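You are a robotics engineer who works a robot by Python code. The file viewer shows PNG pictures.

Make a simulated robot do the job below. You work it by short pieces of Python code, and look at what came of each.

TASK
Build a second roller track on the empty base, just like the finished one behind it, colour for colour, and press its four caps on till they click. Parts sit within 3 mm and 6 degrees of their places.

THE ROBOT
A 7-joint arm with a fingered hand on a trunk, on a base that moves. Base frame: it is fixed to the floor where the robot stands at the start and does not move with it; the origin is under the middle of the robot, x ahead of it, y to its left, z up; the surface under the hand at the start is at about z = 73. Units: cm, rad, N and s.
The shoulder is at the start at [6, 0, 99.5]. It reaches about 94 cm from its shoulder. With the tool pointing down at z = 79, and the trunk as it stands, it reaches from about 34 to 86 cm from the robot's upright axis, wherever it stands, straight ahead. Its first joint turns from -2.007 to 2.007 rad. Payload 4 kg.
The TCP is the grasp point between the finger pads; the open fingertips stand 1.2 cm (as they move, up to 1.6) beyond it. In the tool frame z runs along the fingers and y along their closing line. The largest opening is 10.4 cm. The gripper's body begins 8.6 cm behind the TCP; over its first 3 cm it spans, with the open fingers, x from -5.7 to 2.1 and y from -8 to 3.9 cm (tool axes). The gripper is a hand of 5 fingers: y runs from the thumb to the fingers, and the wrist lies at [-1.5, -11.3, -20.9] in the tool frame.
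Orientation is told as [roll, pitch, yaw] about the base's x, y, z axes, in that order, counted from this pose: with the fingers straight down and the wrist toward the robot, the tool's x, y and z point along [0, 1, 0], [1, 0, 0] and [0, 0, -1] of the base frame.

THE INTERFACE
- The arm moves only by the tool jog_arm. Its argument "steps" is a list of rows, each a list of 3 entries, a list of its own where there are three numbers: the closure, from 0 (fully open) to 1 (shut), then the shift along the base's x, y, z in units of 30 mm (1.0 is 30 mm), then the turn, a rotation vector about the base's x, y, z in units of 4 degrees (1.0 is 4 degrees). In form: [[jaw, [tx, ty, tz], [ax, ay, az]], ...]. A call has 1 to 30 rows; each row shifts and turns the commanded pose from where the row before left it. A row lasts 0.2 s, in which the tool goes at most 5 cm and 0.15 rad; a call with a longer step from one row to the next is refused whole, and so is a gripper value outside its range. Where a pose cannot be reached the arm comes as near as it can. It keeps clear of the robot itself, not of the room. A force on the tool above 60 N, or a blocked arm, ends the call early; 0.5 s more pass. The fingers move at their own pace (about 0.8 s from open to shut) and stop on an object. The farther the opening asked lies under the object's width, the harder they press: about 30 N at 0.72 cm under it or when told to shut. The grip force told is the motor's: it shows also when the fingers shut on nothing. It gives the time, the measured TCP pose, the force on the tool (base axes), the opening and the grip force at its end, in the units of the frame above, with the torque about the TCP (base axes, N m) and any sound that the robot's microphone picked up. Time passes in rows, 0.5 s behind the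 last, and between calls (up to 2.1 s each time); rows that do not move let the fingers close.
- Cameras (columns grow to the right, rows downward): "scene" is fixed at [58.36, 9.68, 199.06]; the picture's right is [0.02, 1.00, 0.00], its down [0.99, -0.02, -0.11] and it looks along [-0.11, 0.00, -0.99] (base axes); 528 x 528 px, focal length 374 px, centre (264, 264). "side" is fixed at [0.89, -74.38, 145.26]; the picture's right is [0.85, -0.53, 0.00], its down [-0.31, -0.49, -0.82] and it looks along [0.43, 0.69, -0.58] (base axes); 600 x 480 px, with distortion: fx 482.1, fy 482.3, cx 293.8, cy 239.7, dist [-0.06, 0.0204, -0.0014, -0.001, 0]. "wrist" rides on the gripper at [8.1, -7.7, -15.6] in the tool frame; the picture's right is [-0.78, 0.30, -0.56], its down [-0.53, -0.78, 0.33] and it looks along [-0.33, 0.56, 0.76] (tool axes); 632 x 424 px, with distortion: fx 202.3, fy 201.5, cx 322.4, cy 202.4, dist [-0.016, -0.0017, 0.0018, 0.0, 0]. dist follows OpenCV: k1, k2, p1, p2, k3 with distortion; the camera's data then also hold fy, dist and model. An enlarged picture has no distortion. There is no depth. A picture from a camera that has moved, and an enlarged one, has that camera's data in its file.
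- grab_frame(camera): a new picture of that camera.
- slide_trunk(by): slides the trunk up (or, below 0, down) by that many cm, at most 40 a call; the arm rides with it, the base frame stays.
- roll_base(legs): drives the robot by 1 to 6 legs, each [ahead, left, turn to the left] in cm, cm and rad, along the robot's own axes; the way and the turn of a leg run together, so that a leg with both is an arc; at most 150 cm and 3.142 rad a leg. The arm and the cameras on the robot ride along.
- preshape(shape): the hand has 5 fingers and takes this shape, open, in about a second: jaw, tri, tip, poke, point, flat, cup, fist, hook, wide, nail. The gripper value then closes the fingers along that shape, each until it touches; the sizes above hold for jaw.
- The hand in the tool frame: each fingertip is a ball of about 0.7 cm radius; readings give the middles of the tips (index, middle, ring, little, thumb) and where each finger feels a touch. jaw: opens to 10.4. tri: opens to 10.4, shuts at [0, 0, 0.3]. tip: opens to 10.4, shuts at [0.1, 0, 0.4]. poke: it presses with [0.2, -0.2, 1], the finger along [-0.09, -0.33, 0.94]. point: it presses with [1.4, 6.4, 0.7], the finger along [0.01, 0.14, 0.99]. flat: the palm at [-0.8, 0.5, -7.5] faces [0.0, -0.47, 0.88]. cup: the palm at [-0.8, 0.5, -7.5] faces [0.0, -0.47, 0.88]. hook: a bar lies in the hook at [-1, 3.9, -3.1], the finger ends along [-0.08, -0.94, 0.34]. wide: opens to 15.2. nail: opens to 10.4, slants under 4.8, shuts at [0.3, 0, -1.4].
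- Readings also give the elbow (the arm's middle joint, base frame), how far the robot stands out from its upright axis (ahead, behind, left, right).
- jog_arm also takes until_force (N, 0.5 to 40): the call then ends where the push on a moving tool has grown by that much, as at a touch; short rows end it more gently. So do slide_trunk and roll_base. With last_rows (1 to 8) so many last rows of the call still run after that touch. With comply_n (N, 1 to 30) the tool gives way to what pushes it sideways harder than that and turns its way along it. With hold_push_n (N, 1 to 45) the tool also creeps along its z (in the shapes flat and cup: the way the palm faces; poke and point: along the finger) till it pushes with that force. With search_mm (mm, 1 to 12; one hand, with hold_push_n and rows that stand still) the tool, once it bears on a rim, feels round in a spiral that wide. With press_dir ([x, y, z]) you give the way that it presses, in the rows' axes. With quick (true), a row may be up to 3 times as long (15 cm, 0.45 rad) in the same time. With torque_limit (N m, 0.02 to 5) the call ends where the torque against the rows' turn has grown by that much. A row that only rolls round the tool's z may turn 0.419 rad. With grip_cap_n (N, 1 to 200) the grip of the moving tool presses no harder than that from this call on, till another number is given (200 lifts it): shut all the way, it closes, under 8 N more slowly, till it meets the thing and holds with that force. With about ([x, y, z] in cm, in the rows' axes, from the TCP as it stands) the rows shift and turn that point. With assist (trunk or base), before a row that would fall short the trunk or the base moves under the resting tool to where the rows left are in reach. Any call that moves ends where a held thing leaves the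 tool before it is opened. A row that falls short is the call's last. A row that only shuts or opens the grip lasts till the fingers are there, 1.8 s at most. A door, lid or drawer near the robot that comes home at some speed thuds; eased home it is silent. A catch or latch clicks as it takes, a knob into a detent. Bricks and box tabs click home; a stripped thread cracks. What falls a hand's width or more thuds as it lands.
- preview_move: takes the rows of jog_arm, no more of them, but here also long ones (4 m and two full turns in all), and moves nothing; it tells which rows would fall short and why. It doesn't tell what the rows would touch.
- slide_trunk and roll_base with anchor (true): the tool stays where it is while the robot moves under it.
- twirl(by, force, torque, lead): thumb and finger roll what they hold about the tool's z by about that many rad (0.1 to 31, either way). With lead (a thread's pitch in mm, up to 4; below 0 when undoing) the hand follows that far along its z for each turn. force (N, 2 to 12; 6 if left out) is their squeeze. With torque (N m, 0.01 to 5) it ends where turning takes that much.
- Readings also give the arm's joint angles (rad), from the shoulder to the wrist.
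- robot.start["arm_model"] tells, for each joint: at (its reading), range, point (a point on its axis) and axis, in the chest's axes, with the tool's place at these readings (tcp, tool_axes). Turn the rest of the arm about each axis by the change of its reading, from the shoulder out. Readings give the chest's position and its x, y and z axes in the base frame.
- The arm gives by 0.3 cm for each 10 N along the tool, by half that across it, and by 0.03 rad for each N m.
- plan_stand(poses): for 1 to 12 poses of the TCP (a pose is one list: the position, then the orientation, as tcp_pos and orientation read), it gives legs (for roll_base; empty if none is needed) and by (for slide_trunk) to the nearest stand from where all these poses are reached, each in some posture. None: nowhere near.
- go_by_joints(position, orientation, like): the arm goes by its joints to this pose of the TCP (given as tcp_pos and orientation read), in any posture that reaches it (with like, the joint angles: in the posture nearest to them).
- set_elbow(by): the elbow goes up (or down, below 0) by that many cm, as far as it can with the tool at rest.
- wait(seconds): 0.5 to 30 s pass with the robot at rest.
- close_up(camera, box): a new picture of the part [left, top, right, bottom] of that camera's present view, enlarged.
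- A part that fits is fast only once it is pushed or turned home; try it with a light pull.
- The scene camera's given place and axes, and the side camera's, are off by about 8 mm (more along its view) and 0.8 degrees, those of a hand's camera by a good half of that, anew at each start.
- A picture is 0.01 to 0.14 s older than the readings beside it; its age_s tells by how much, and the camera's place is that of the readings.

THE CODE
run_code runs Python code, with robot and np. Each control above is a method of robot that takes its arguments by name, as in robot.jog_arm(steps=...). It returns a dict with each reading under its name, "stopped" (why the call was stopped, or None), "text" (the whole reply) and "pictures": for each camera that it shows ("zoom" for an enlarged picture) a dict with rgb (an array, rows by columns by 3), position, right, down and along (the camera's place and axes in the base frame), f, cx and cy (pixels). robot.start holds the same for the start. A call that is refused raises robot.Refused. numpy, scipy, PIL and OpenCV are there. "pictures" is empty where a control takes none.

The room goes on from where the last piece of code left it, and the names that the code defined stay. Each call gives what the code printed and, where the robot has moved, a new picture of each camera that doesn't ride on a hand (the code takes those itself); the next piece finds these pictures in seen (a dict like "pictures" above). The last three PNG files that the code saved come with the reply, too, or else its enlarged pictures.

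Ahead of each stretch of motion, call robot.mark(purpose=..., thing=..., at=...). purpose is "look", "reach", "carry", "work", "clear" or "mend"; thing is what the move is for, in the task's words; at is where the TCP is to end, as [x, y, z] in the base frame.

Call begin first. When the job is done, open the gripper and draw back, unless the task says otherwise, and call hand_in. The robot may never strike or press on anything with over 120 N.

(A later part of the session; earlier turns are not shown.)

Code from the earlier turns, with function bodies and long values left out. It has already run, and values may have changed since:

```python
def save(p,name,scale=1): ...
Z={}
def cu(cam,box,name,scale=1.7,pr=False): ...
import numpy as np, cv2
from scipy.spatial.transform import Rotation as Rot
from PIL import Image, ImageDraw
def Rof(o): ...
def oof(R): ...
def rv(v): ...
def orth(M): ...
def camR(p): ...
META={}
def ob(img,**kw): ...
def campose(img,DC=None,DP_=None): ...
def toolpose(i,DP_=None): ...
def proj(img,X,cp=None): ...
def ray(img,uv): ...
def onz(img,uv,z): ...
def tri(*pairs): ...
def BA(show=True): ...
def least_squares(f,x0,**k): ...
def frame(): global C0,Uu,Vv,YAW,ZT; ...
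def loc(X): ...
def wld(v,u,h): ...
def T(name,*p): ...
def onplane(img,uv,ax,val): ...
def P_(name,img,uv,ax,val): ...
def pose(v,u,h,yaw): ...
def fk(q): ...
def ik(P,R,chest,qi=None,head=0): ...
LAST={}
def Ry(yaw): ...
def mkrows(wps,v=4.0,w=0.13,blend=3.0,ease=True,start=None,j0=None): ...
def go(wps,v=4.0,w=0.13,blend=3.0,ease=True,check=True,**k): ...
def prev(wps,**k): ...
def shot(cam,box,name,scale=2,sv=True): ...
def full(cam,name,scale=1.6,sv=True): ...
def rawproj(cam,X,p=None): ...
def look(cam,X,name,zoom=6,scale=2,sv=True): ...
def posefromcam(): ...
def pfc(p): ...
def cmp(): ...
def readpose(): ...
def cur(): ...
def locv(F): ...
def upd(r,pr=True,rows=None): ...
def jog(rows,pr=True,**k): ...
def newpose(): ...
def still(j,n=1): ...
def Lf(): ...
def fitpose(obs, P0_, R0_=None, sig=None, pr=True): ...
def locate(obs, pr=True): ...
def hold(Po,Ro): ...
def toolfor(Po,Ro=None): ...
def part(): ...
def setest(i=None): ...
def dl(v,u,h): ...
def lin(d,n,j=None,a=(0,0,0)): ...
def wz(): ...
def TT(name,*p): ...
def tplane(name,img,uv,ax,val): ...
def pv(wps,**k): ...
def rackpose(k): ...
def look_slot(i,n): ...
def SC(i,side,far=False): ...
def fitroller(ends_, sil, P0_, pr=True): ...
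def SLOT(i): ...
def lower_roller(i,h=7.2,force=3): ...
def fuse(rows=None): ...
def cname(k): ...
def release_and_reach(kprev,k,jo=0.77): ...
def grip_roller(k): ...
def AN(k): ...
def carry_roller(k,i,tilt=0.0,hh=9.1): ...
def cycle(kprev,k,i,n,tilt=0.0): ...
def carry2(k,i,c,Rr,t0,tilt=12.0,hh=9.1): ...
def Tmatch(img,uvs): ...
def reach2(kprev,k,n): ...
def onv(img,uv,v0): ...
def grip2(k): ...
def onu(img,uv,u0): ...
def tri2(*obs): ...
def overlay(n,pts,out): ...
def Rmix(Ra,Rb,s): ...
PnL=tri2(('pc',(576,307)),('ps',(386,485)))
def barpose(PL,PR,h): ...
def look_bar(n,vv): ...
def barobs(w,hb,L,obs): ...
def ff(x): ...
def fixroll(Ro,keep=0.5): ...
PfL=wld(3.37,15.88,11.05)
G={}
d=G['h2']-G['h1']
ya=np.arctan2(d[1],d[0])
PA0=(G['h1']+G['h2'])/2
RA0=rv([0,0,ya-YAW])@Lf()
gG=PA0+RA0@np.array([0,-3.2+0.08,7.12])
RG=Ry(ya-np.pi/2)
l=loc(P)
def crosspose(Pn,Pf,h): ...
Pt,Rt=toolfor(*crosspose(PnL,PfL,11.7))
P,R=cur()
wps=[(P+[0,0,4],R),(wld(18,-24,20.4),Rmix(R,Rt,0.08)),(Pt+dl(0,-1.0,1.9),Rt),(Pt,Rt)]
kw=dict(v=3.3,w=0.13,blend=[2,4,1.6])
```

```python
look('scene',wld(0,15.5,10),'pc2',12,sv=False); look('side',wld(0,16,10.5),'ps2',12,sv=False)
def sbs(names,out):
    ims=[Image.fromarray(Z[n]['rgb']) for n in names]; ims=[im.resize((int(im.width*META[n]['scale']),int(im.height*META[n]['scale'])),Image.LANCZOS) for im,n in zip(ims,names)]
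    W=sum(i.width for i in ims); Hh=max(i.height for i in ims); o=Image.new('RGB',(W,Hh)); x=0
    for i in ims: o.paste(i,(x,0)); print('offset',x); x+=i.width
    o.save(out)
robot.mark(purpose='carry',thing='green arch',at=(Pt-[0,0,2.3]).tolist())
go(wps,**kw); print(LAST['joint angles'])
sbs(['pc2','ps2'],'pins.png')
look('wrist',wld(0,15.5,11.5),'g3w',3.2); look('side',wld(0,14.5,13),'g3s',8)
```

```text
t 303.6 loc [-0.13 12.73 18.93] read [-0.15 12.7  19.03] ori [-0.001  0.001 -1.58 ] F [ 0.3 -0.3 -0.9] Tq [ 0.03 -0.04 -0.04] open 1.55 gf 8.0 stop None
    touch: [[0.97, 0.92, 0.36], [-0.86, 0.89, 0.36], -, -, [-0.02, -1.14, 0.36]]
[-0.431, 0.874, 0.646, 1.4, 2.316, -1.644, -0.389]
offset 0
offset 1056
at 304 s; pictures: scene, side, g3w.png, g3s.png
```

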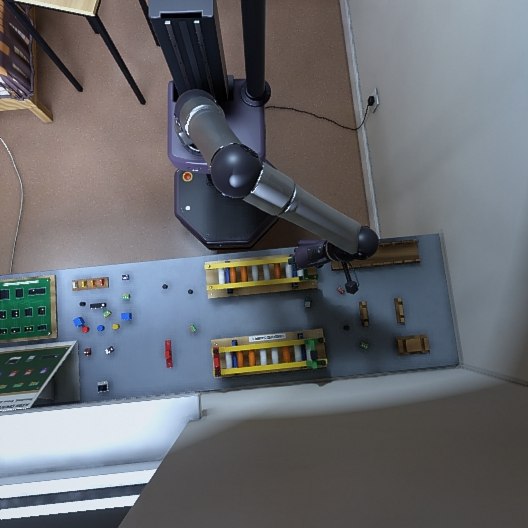

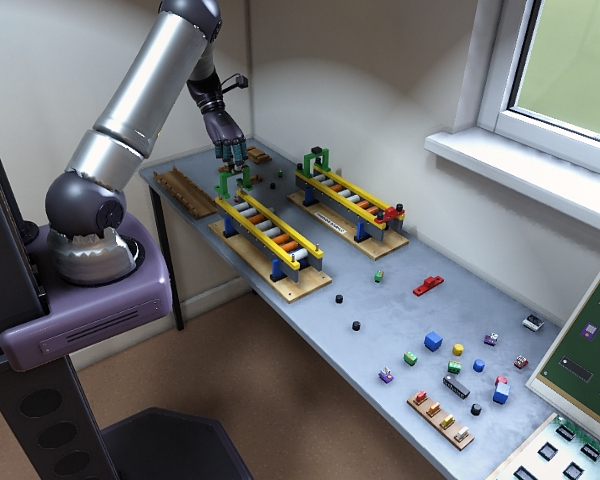

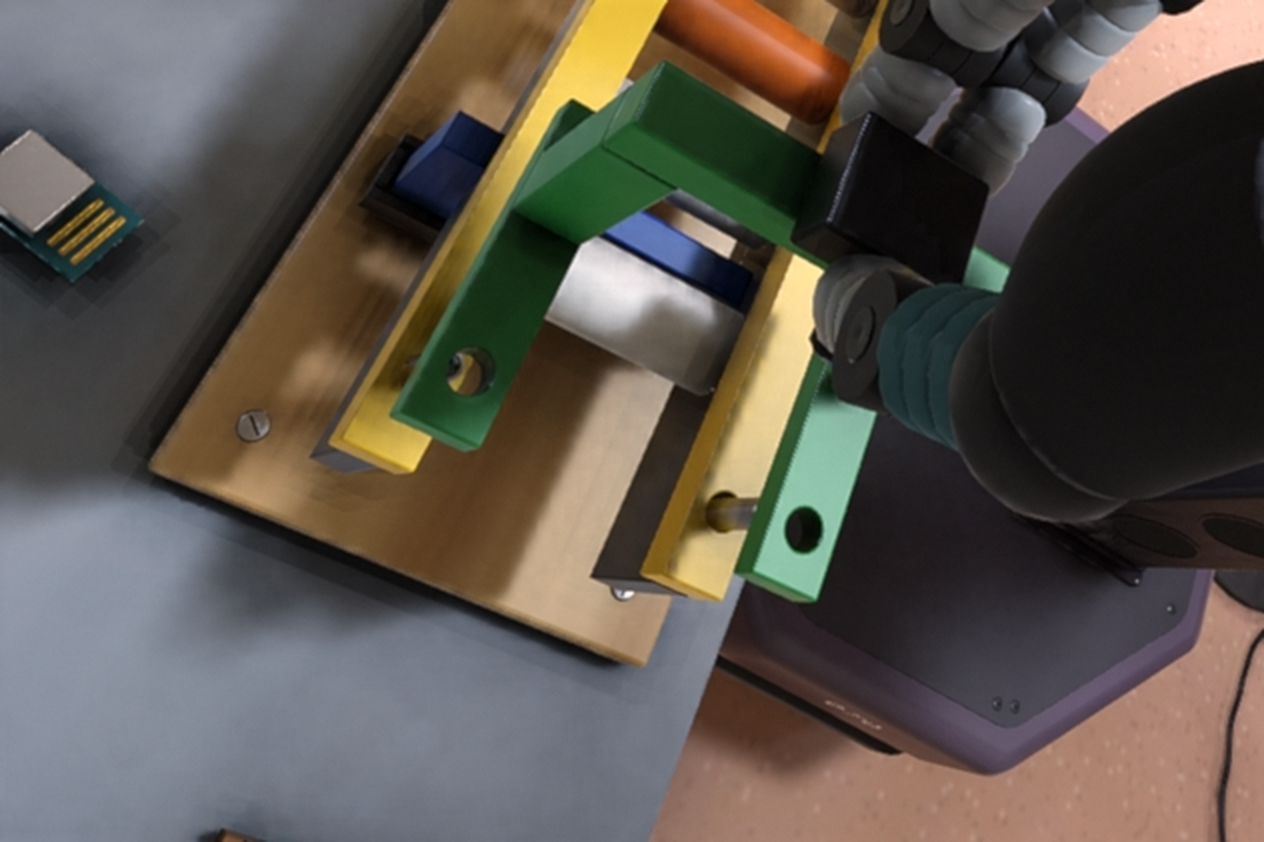

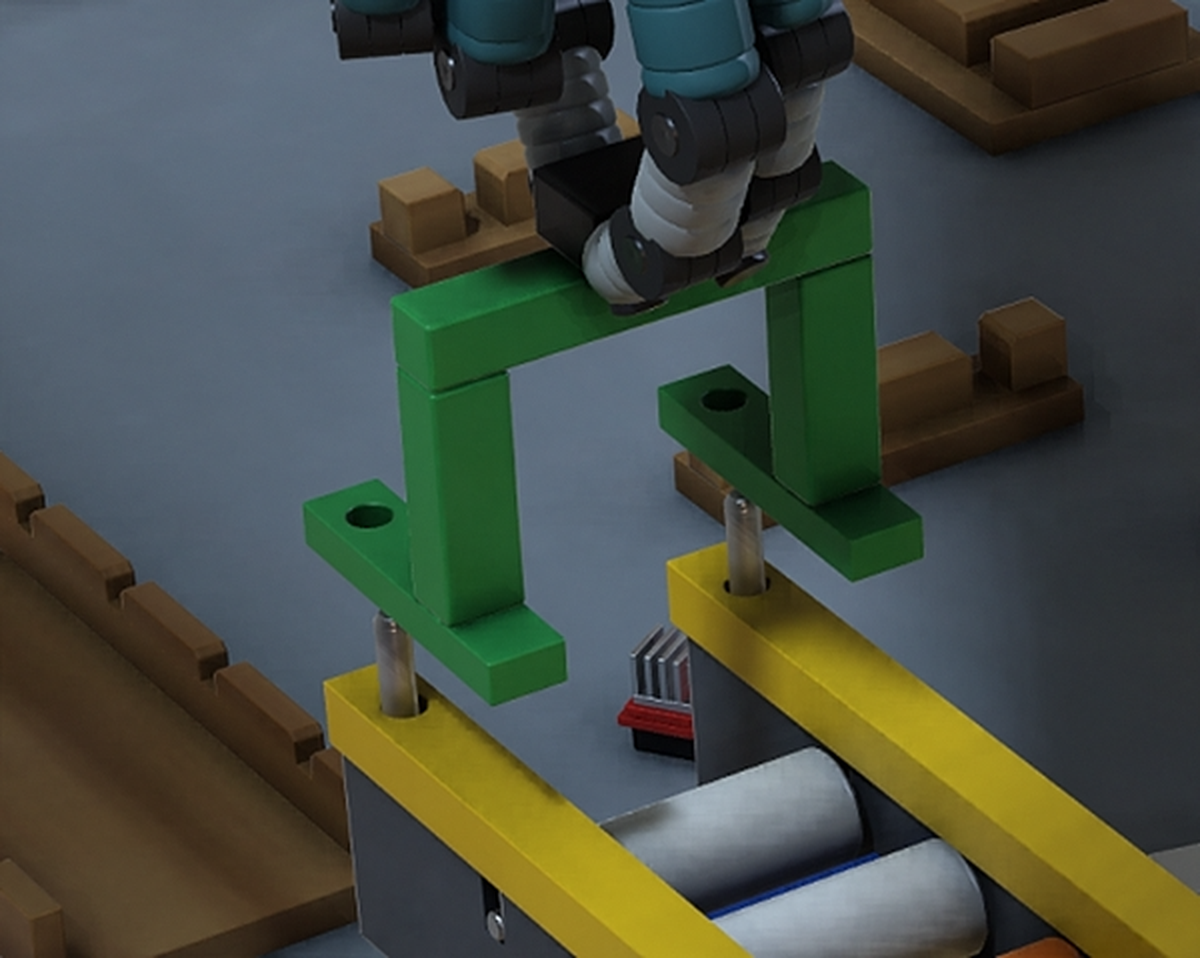

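```python
for n in ['pc2','ps2']:
    im=Image.fromarray(Z[n]['rgb']); sc=META[n]['scale']; im.resize((int(im.width*sc),int(im.height*sc)),Image.LANCZOS).save(n+'.png')
look('scene',wld(0,14,14),'g3c',8)
```

```text
at 304 s; pictures: pc2.png, ps2.png, g3c.png
```

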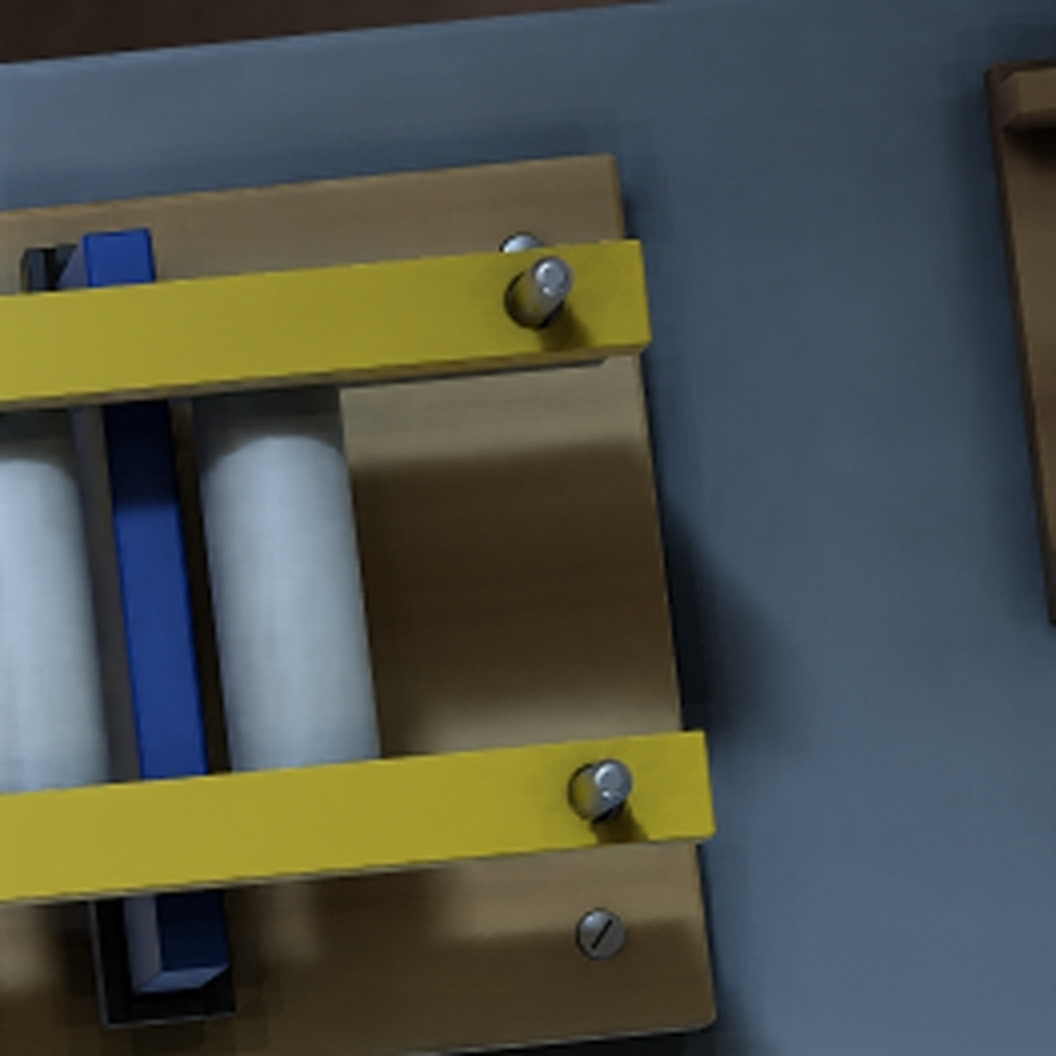

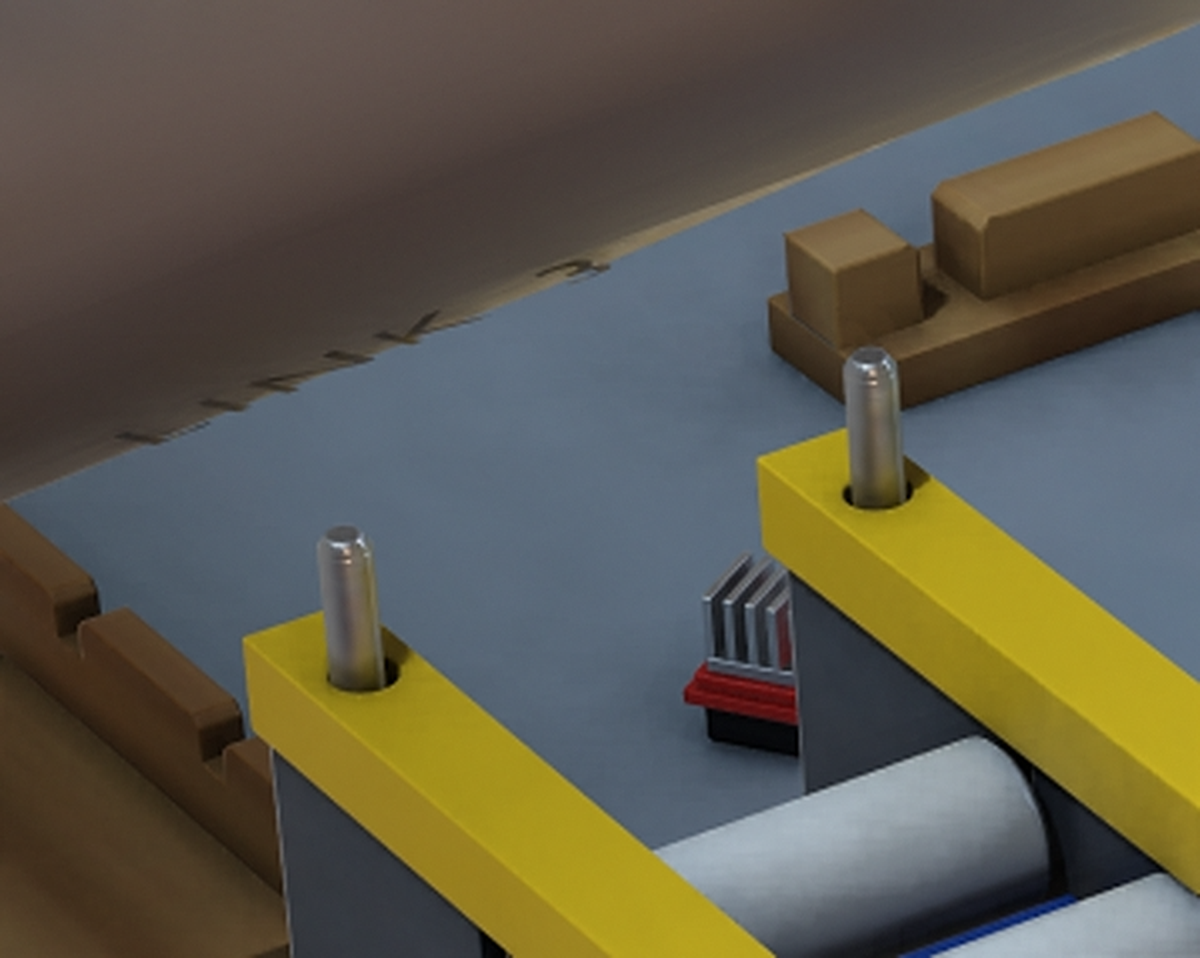

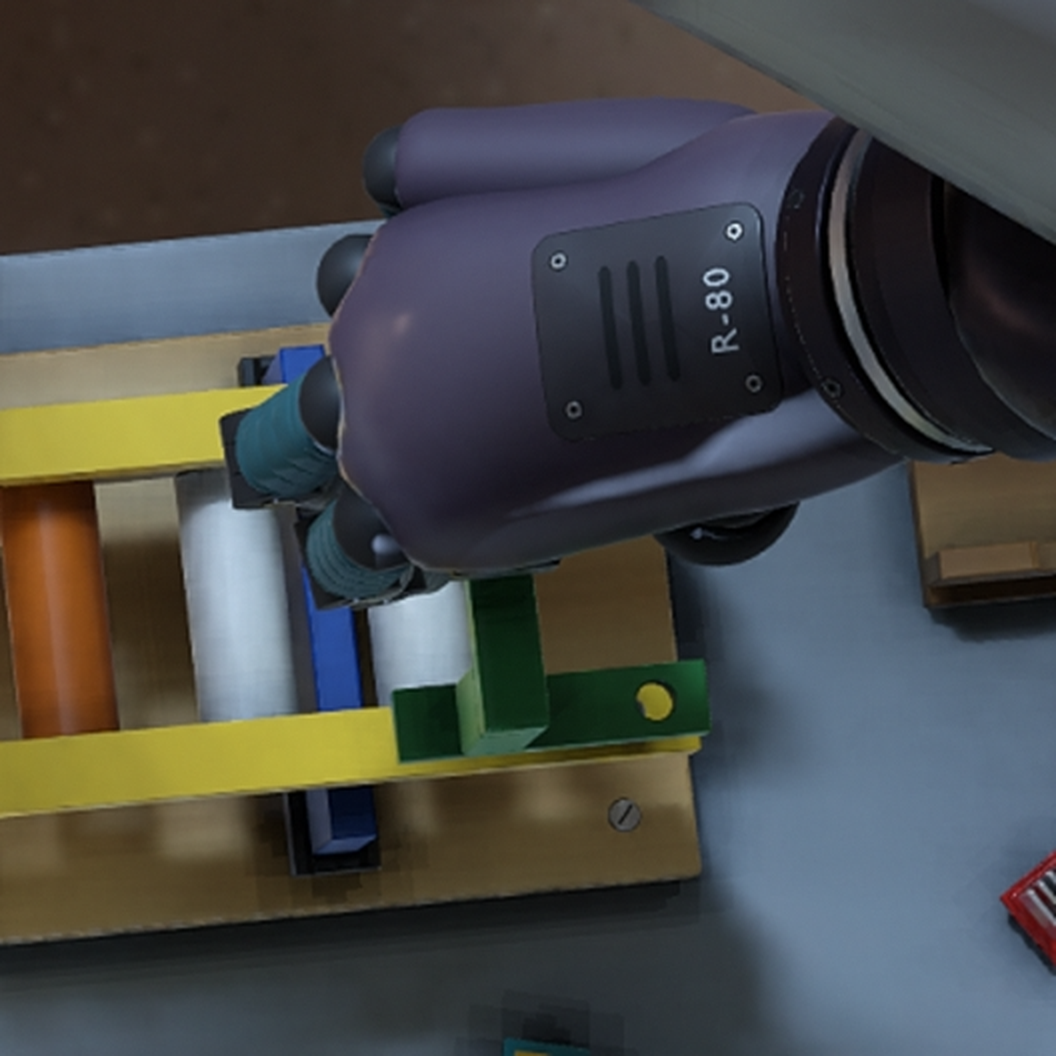

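```python
PnL=tri2(('pc2',(551,274)),('ps2',(343,534))); PfL=tri2(('pc2',(611,777)),('ps2',(870,355)))
locate(Tmatch('g3c',[(558,261),(735,231),(574,409),(754,383)])+[('g3w','b_fl',(253,426))])
obs=[('g3w',(-3.3,0,.74),(803,529)),('g3s',(-3.3,0,.74),(369,516)),('g3w',(3.3,0,.74),(470,372)),('g3s',(3.3,0,.74),(724,400)),('g3c',(3.3,0,.74),(655,701)),
('g3w',(3.97,.95,.72),(391,416)),('g3w',(2.63,.95,.72),(477,449)),('g3w',(-3.97,.95,.72),(818,601)),
('g3s',(-3.97,.95,.72),(304,505)),('g3s',(-2.63,.95,.72),(378,479)),('g3s',(-3.97,-5,.72),(491,670)),('g3s',(-2.63,-5,.72),(566,643)),
('g3s',(2.63,.95,.72),(659,388)),('g3s',(3.97,.95,.72),(729,365)),('g3s',(2.63,-5,.72),(853,543)),('g3s',(3.97,-5,.72),(922,518)),
('g3s',(-3.97,-2.65,6.13),(392,298)),('g3s',(3.95,-2.65,6.13),(830,160)),('g3s',(3.95,-3.78,6.13),(870,191)),('g3w',(3.95,-3.78,6.13),(665,61))]
Po,Ro=fitpose(obs,part()[0]); hold(Po,Ro)
print(loc(Po+Ro@np.array([-3.3,0,0])).round(2),loc(Po+Ro@np.array([3.3,0,0])).round(2))
```

```text
[-3.23 15.93 11.05] res [[-0.0, 0.0], [-1.0, -0.0]]
[ 3.37 15.96 11.06] res [[-1.0, 1.0], [-1.0, -0.0]]
hand [-0.09 12.74 18.93] moved [0.04 0.01 0.  ] [-0.0003  0.0004 -0.0001] res [ 0. -0. -1. -0.  0.  0.  0. -0.  0. -0.]
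part at [ 0.03 16.28 11.93] tilt deg (about v,u,z) [ 2.02 -0.04  0.16] sd [0.01 0.02 0.02] [0.23 0.16 0.16]
  res [-2.  1.  0.  1. -2.  1. -1. -1.  3. -1.  8. -4. -0. -2. -4. -2. -1. -0. -1.  1.  0. -2. -0. -1. -2. -0. -2. -0. -1.  0.  0.  1. -0.  2.  1.  0. -0. -2. -2.
 -2.]
in tool [ 0.11 -3.54  7.  ]
[-3.27 16.27 11.93] [ 3.33 16.29 11.93]
at 304 s; pictures: none, as the robot has not moved
```

```python
Pt,Rt=toolfor(*crosspose(PnL,PfL,11.3)); print(locv(Pt-cur()[0]).round(2))
go([(Pt,Rt)],v=0.25,w=0.012,ease=False)
look('wrist',wld(0,15.5,11.5),'g4w',3.2); look('side',wld(0,14.5,13),'g4s',8); look('scene',wld(0,14,14),'g4c',8)
```

```text
[ 0.05 -0.09 -0.51]
t 305.0 loc [-0.04 12.65 18.45] read [-0.15 12.56 18.57] ori [-0.003 -0.035 -1.579] F [-1.1 -0.9 -0.7] Tq [0.03 0.03 0.02] open 1.56 gf 7.9 stop None
    touch: [[1.01, 0.89, 0.4], [-0.88, 0.96, 0.37], -, -, [-0.01, -1.08, 0.34]]
at 305 s; pictures: scene, side, g4w.png, g4s.png, g4c.png
```

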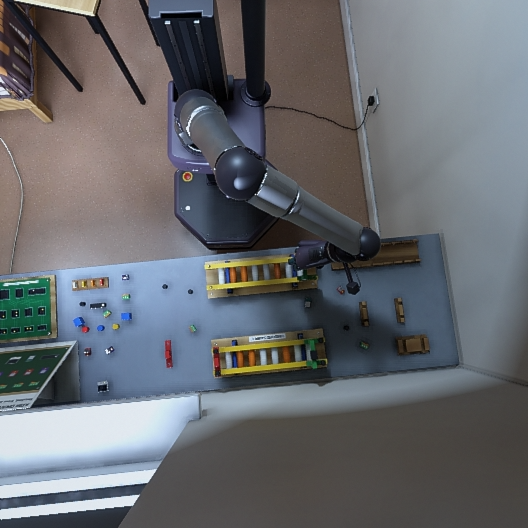

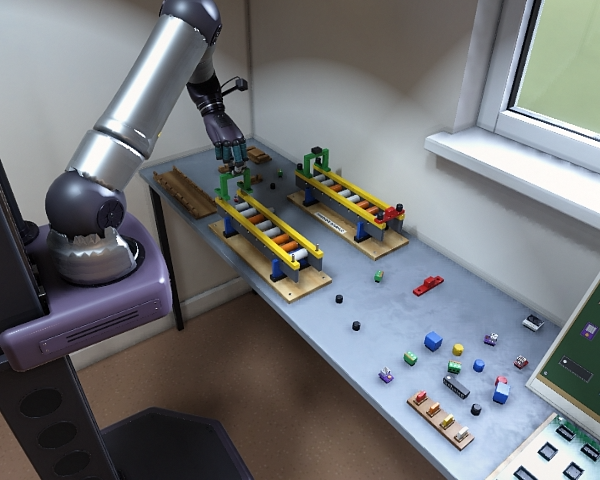

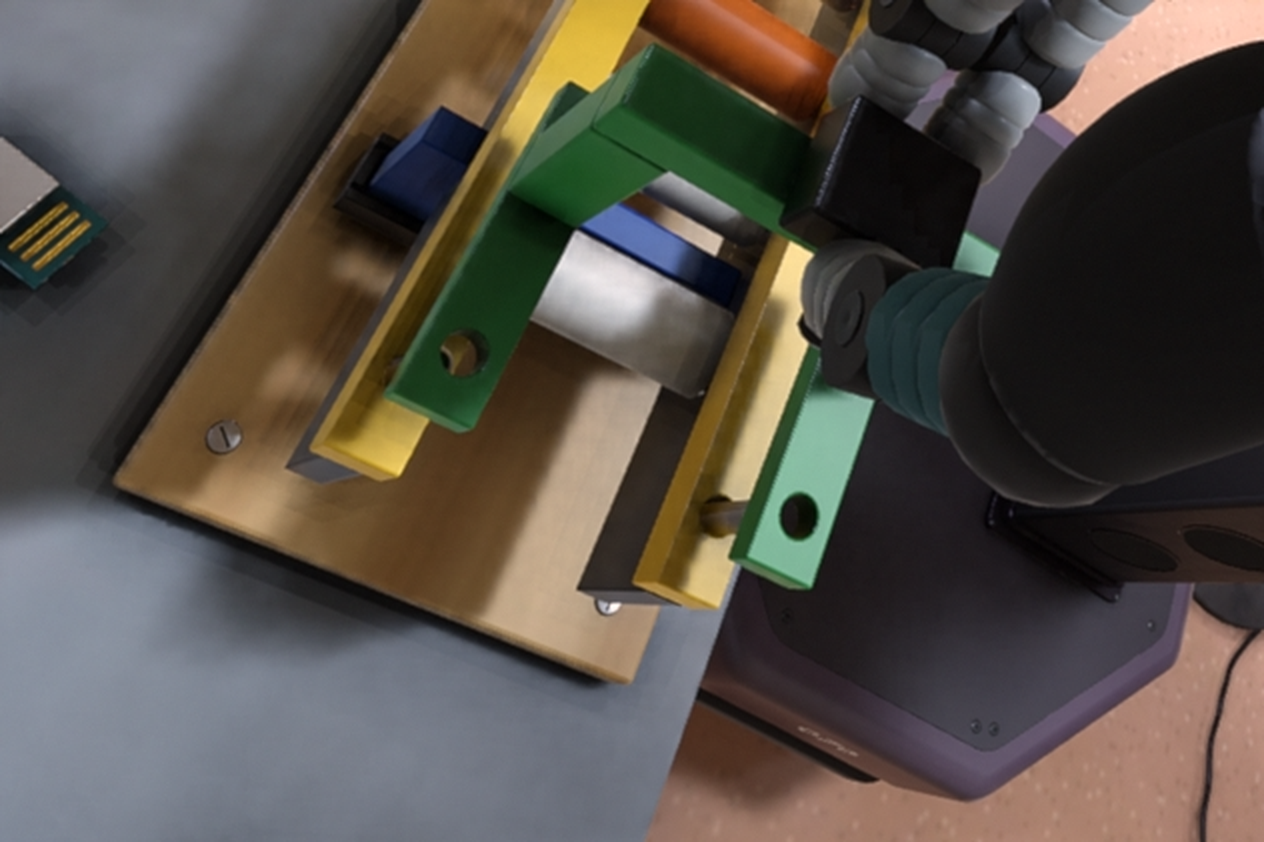

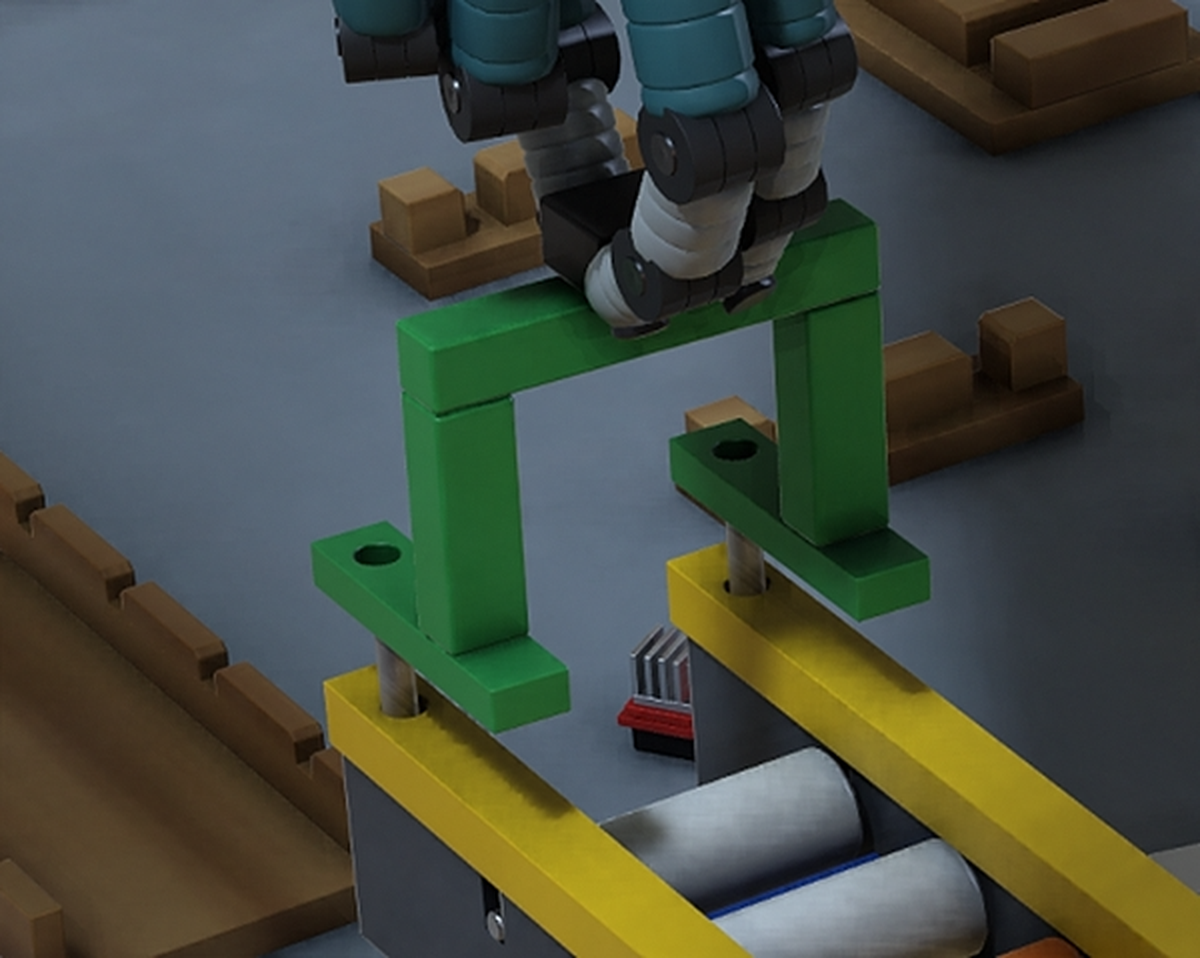

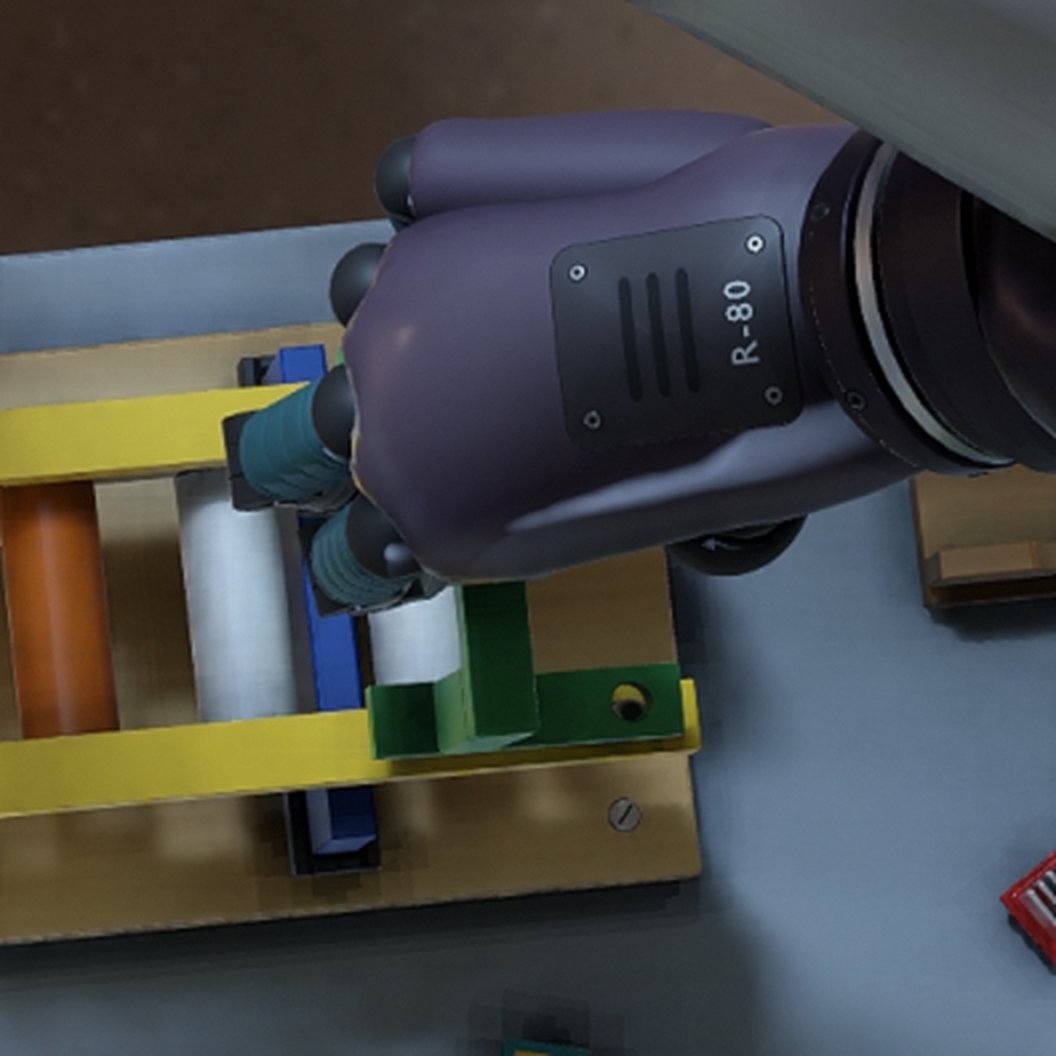

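```python
locate(Tmatch('g4c',[(577,273),(755,244),(592,420),(773,396)])+[('g4w','b_fl',(224,436))])
obs=[('g4w',(-3.3,0,.74),(799,516)),('g4s',(-3.3,0,.74),(377,554)),('g4w',(3.3,0,.74),(464,354)),('g4s',(3.3,0,.74),(735,450)),('g4c',(3.3,0,.74),(631,701)),
('g4w',(3.97,.95,.72),(385,397)),('g4w',(-3.97,.95,.72),(812,589)),
('g4s',(-3.97,.95,.72),(312,545)),('g4s',(-2.63,.95,.72),(386,521)),('g4s',(-3.97,-5,.72),(494,697)),('g4s',(-2.63,-5,.72),(569,673)),
('g4s',(2.63,.95,.72),(669,440)),('g4s',(3.97,.95,.72),(740,418)),('g4s',(2.63,-5,.72),(860,583)),('g4s',(3.97,-5,.72),(929,559)),
('g4s',(-3.97,-2.65,6.13),(397,322)),('g4s',(3.95,-2.65,6.13),(838,198)),('g4s',(3.95,-3.78,6.13),(877,225)),('g4w',(3.95,-3.78,6.13),(652,43))]
Po,Ro=fitpose(obs,part()[0]); hold(Po,Ro)
print(loc(Po+Ro@np.array([-3.3,0,0])).round(2),loc(Po+Ro@np.array([3.3,0,0])).round(2))
Pt,Rt=toolfor(*crosspose(PnL,PfL,11.2)); print(locv(Pt-cur()[0]).round(2),np.degrees(Rot.from_matrix(Rt@cur()[1].T).as_rotvec()).round(2))
```

```text
hand [ 0.   12.69 18.43] moved [ 0.05  0.04 -0.02] [0.0002 0.0021 0.    ] res [-0. -0. -1. -0.  0.  0.  1. -1.  1.  1.]
part at [-0.06 15.92 11.27] tilt deg (about v,u,z) [-0.74  1.62 -0.57] sd [0.01 0.02 0.02] [0.23 0.16 0.16]
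  res [-1.  2.  0.  2. -1.  2. -2. -0.  2.  0.  8. -3. -3. -1. -0. -0. -0.  2.  0. -2.  1. -2. -0. -1. -1.  1. -2. -1.  1.  1.  1.  1.  2.  1.  1. -0.  1. -1.]
in tool [-0.05 -3.48  7.04]
[-3.36 15.96 11.37] [ 3.24 15.89 11.18]
[-0.02 -0.07 -0.12] [ 0.87 -1.55  0.81]
at 305 s; pictures: none, as the robot has not moved
```

```python
rows=mkrows([(Pt+[0,0,0.05],Rt)],v=0.2,w=0.012,ease=False)+mkrows([(Pt-[0,0,0.8],Rt)],v=0.25,ease=False,start=(Pt+[0,0,0.05],Rt))
jog(rows,until_force=2.5)
look('wrist',wld(0,15.5,11.5),'g5w',3.2); look('side',wld(0,14.5,13),'g5s',8)
```

```text
t 307.0 loc [-0.03 12.61 17.53] read [-0.09 12.53 17.64] ori [ 0.022 -0.021 -1.565] F [-1.2 -0.7 -0.6] Tq [-0.02 -0.02 -0.03] open 1.56 gf 7.8 stop None
    touch: [[0.85, 0.93, 0.4], [-0.83, 0.93, 0.38], -, -, [-0.01, -1.2, 0.31]]
at 307 s; pictures: scene, side, g5w.png, g5s.png
```

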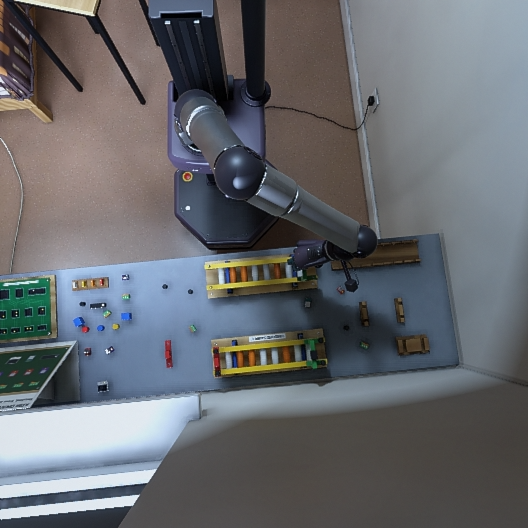

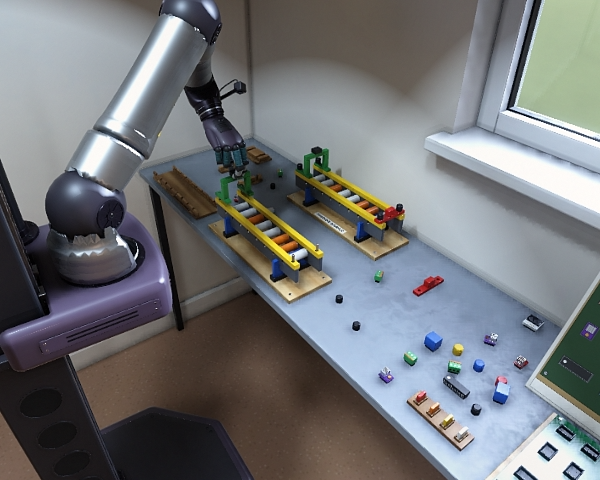

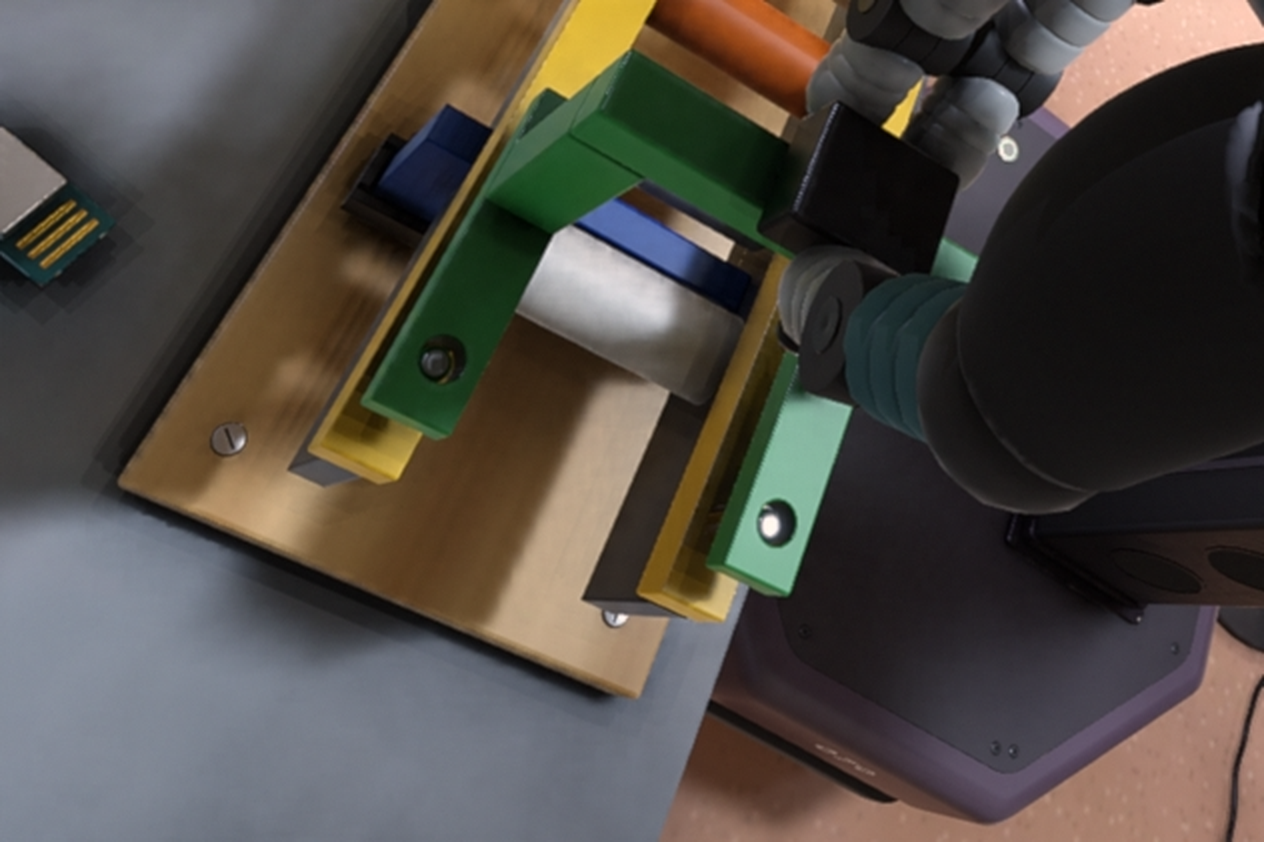

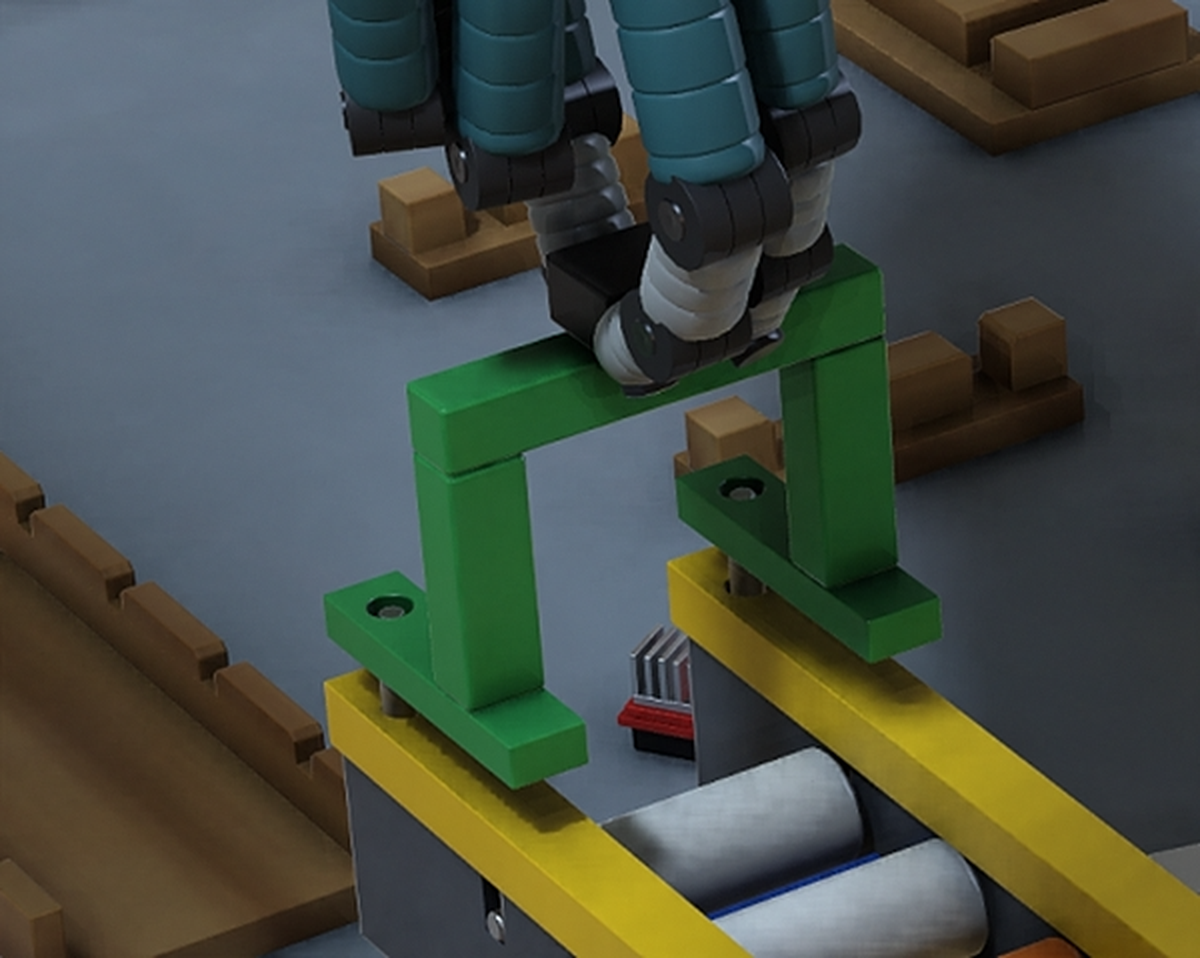

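```python
jog(lin([0,0,-0.8],2,1.0)+lin([0,0,-0.45],3,1.0),until_force=2.5)
look('side',wld(0,14.5,12),'g6s',8)
look('side',wld(32,-22,28),'sill_s',4); look('scene',wld(30,-25,25),'sill_c',4)
```

```text
t 308.2 loc [-0.01 12.61 16.34] read [ 0.01 12.45 16.6 ] ori [ 0.022 -0.022 -1.564] F [-0.7 -0.7  1.5] Tq [0.01 0.01 0.  ] open 1.56 gf 7.6 stop None
    touch: [[0.81, 0.89, 0.38], [-0.87, 0.9, 0.42], -, -, [-0.05, -1.08, 0.28]]
at 308 s; pictures: scene, side, g6s.png, sill_s.png, sill_c.png
```

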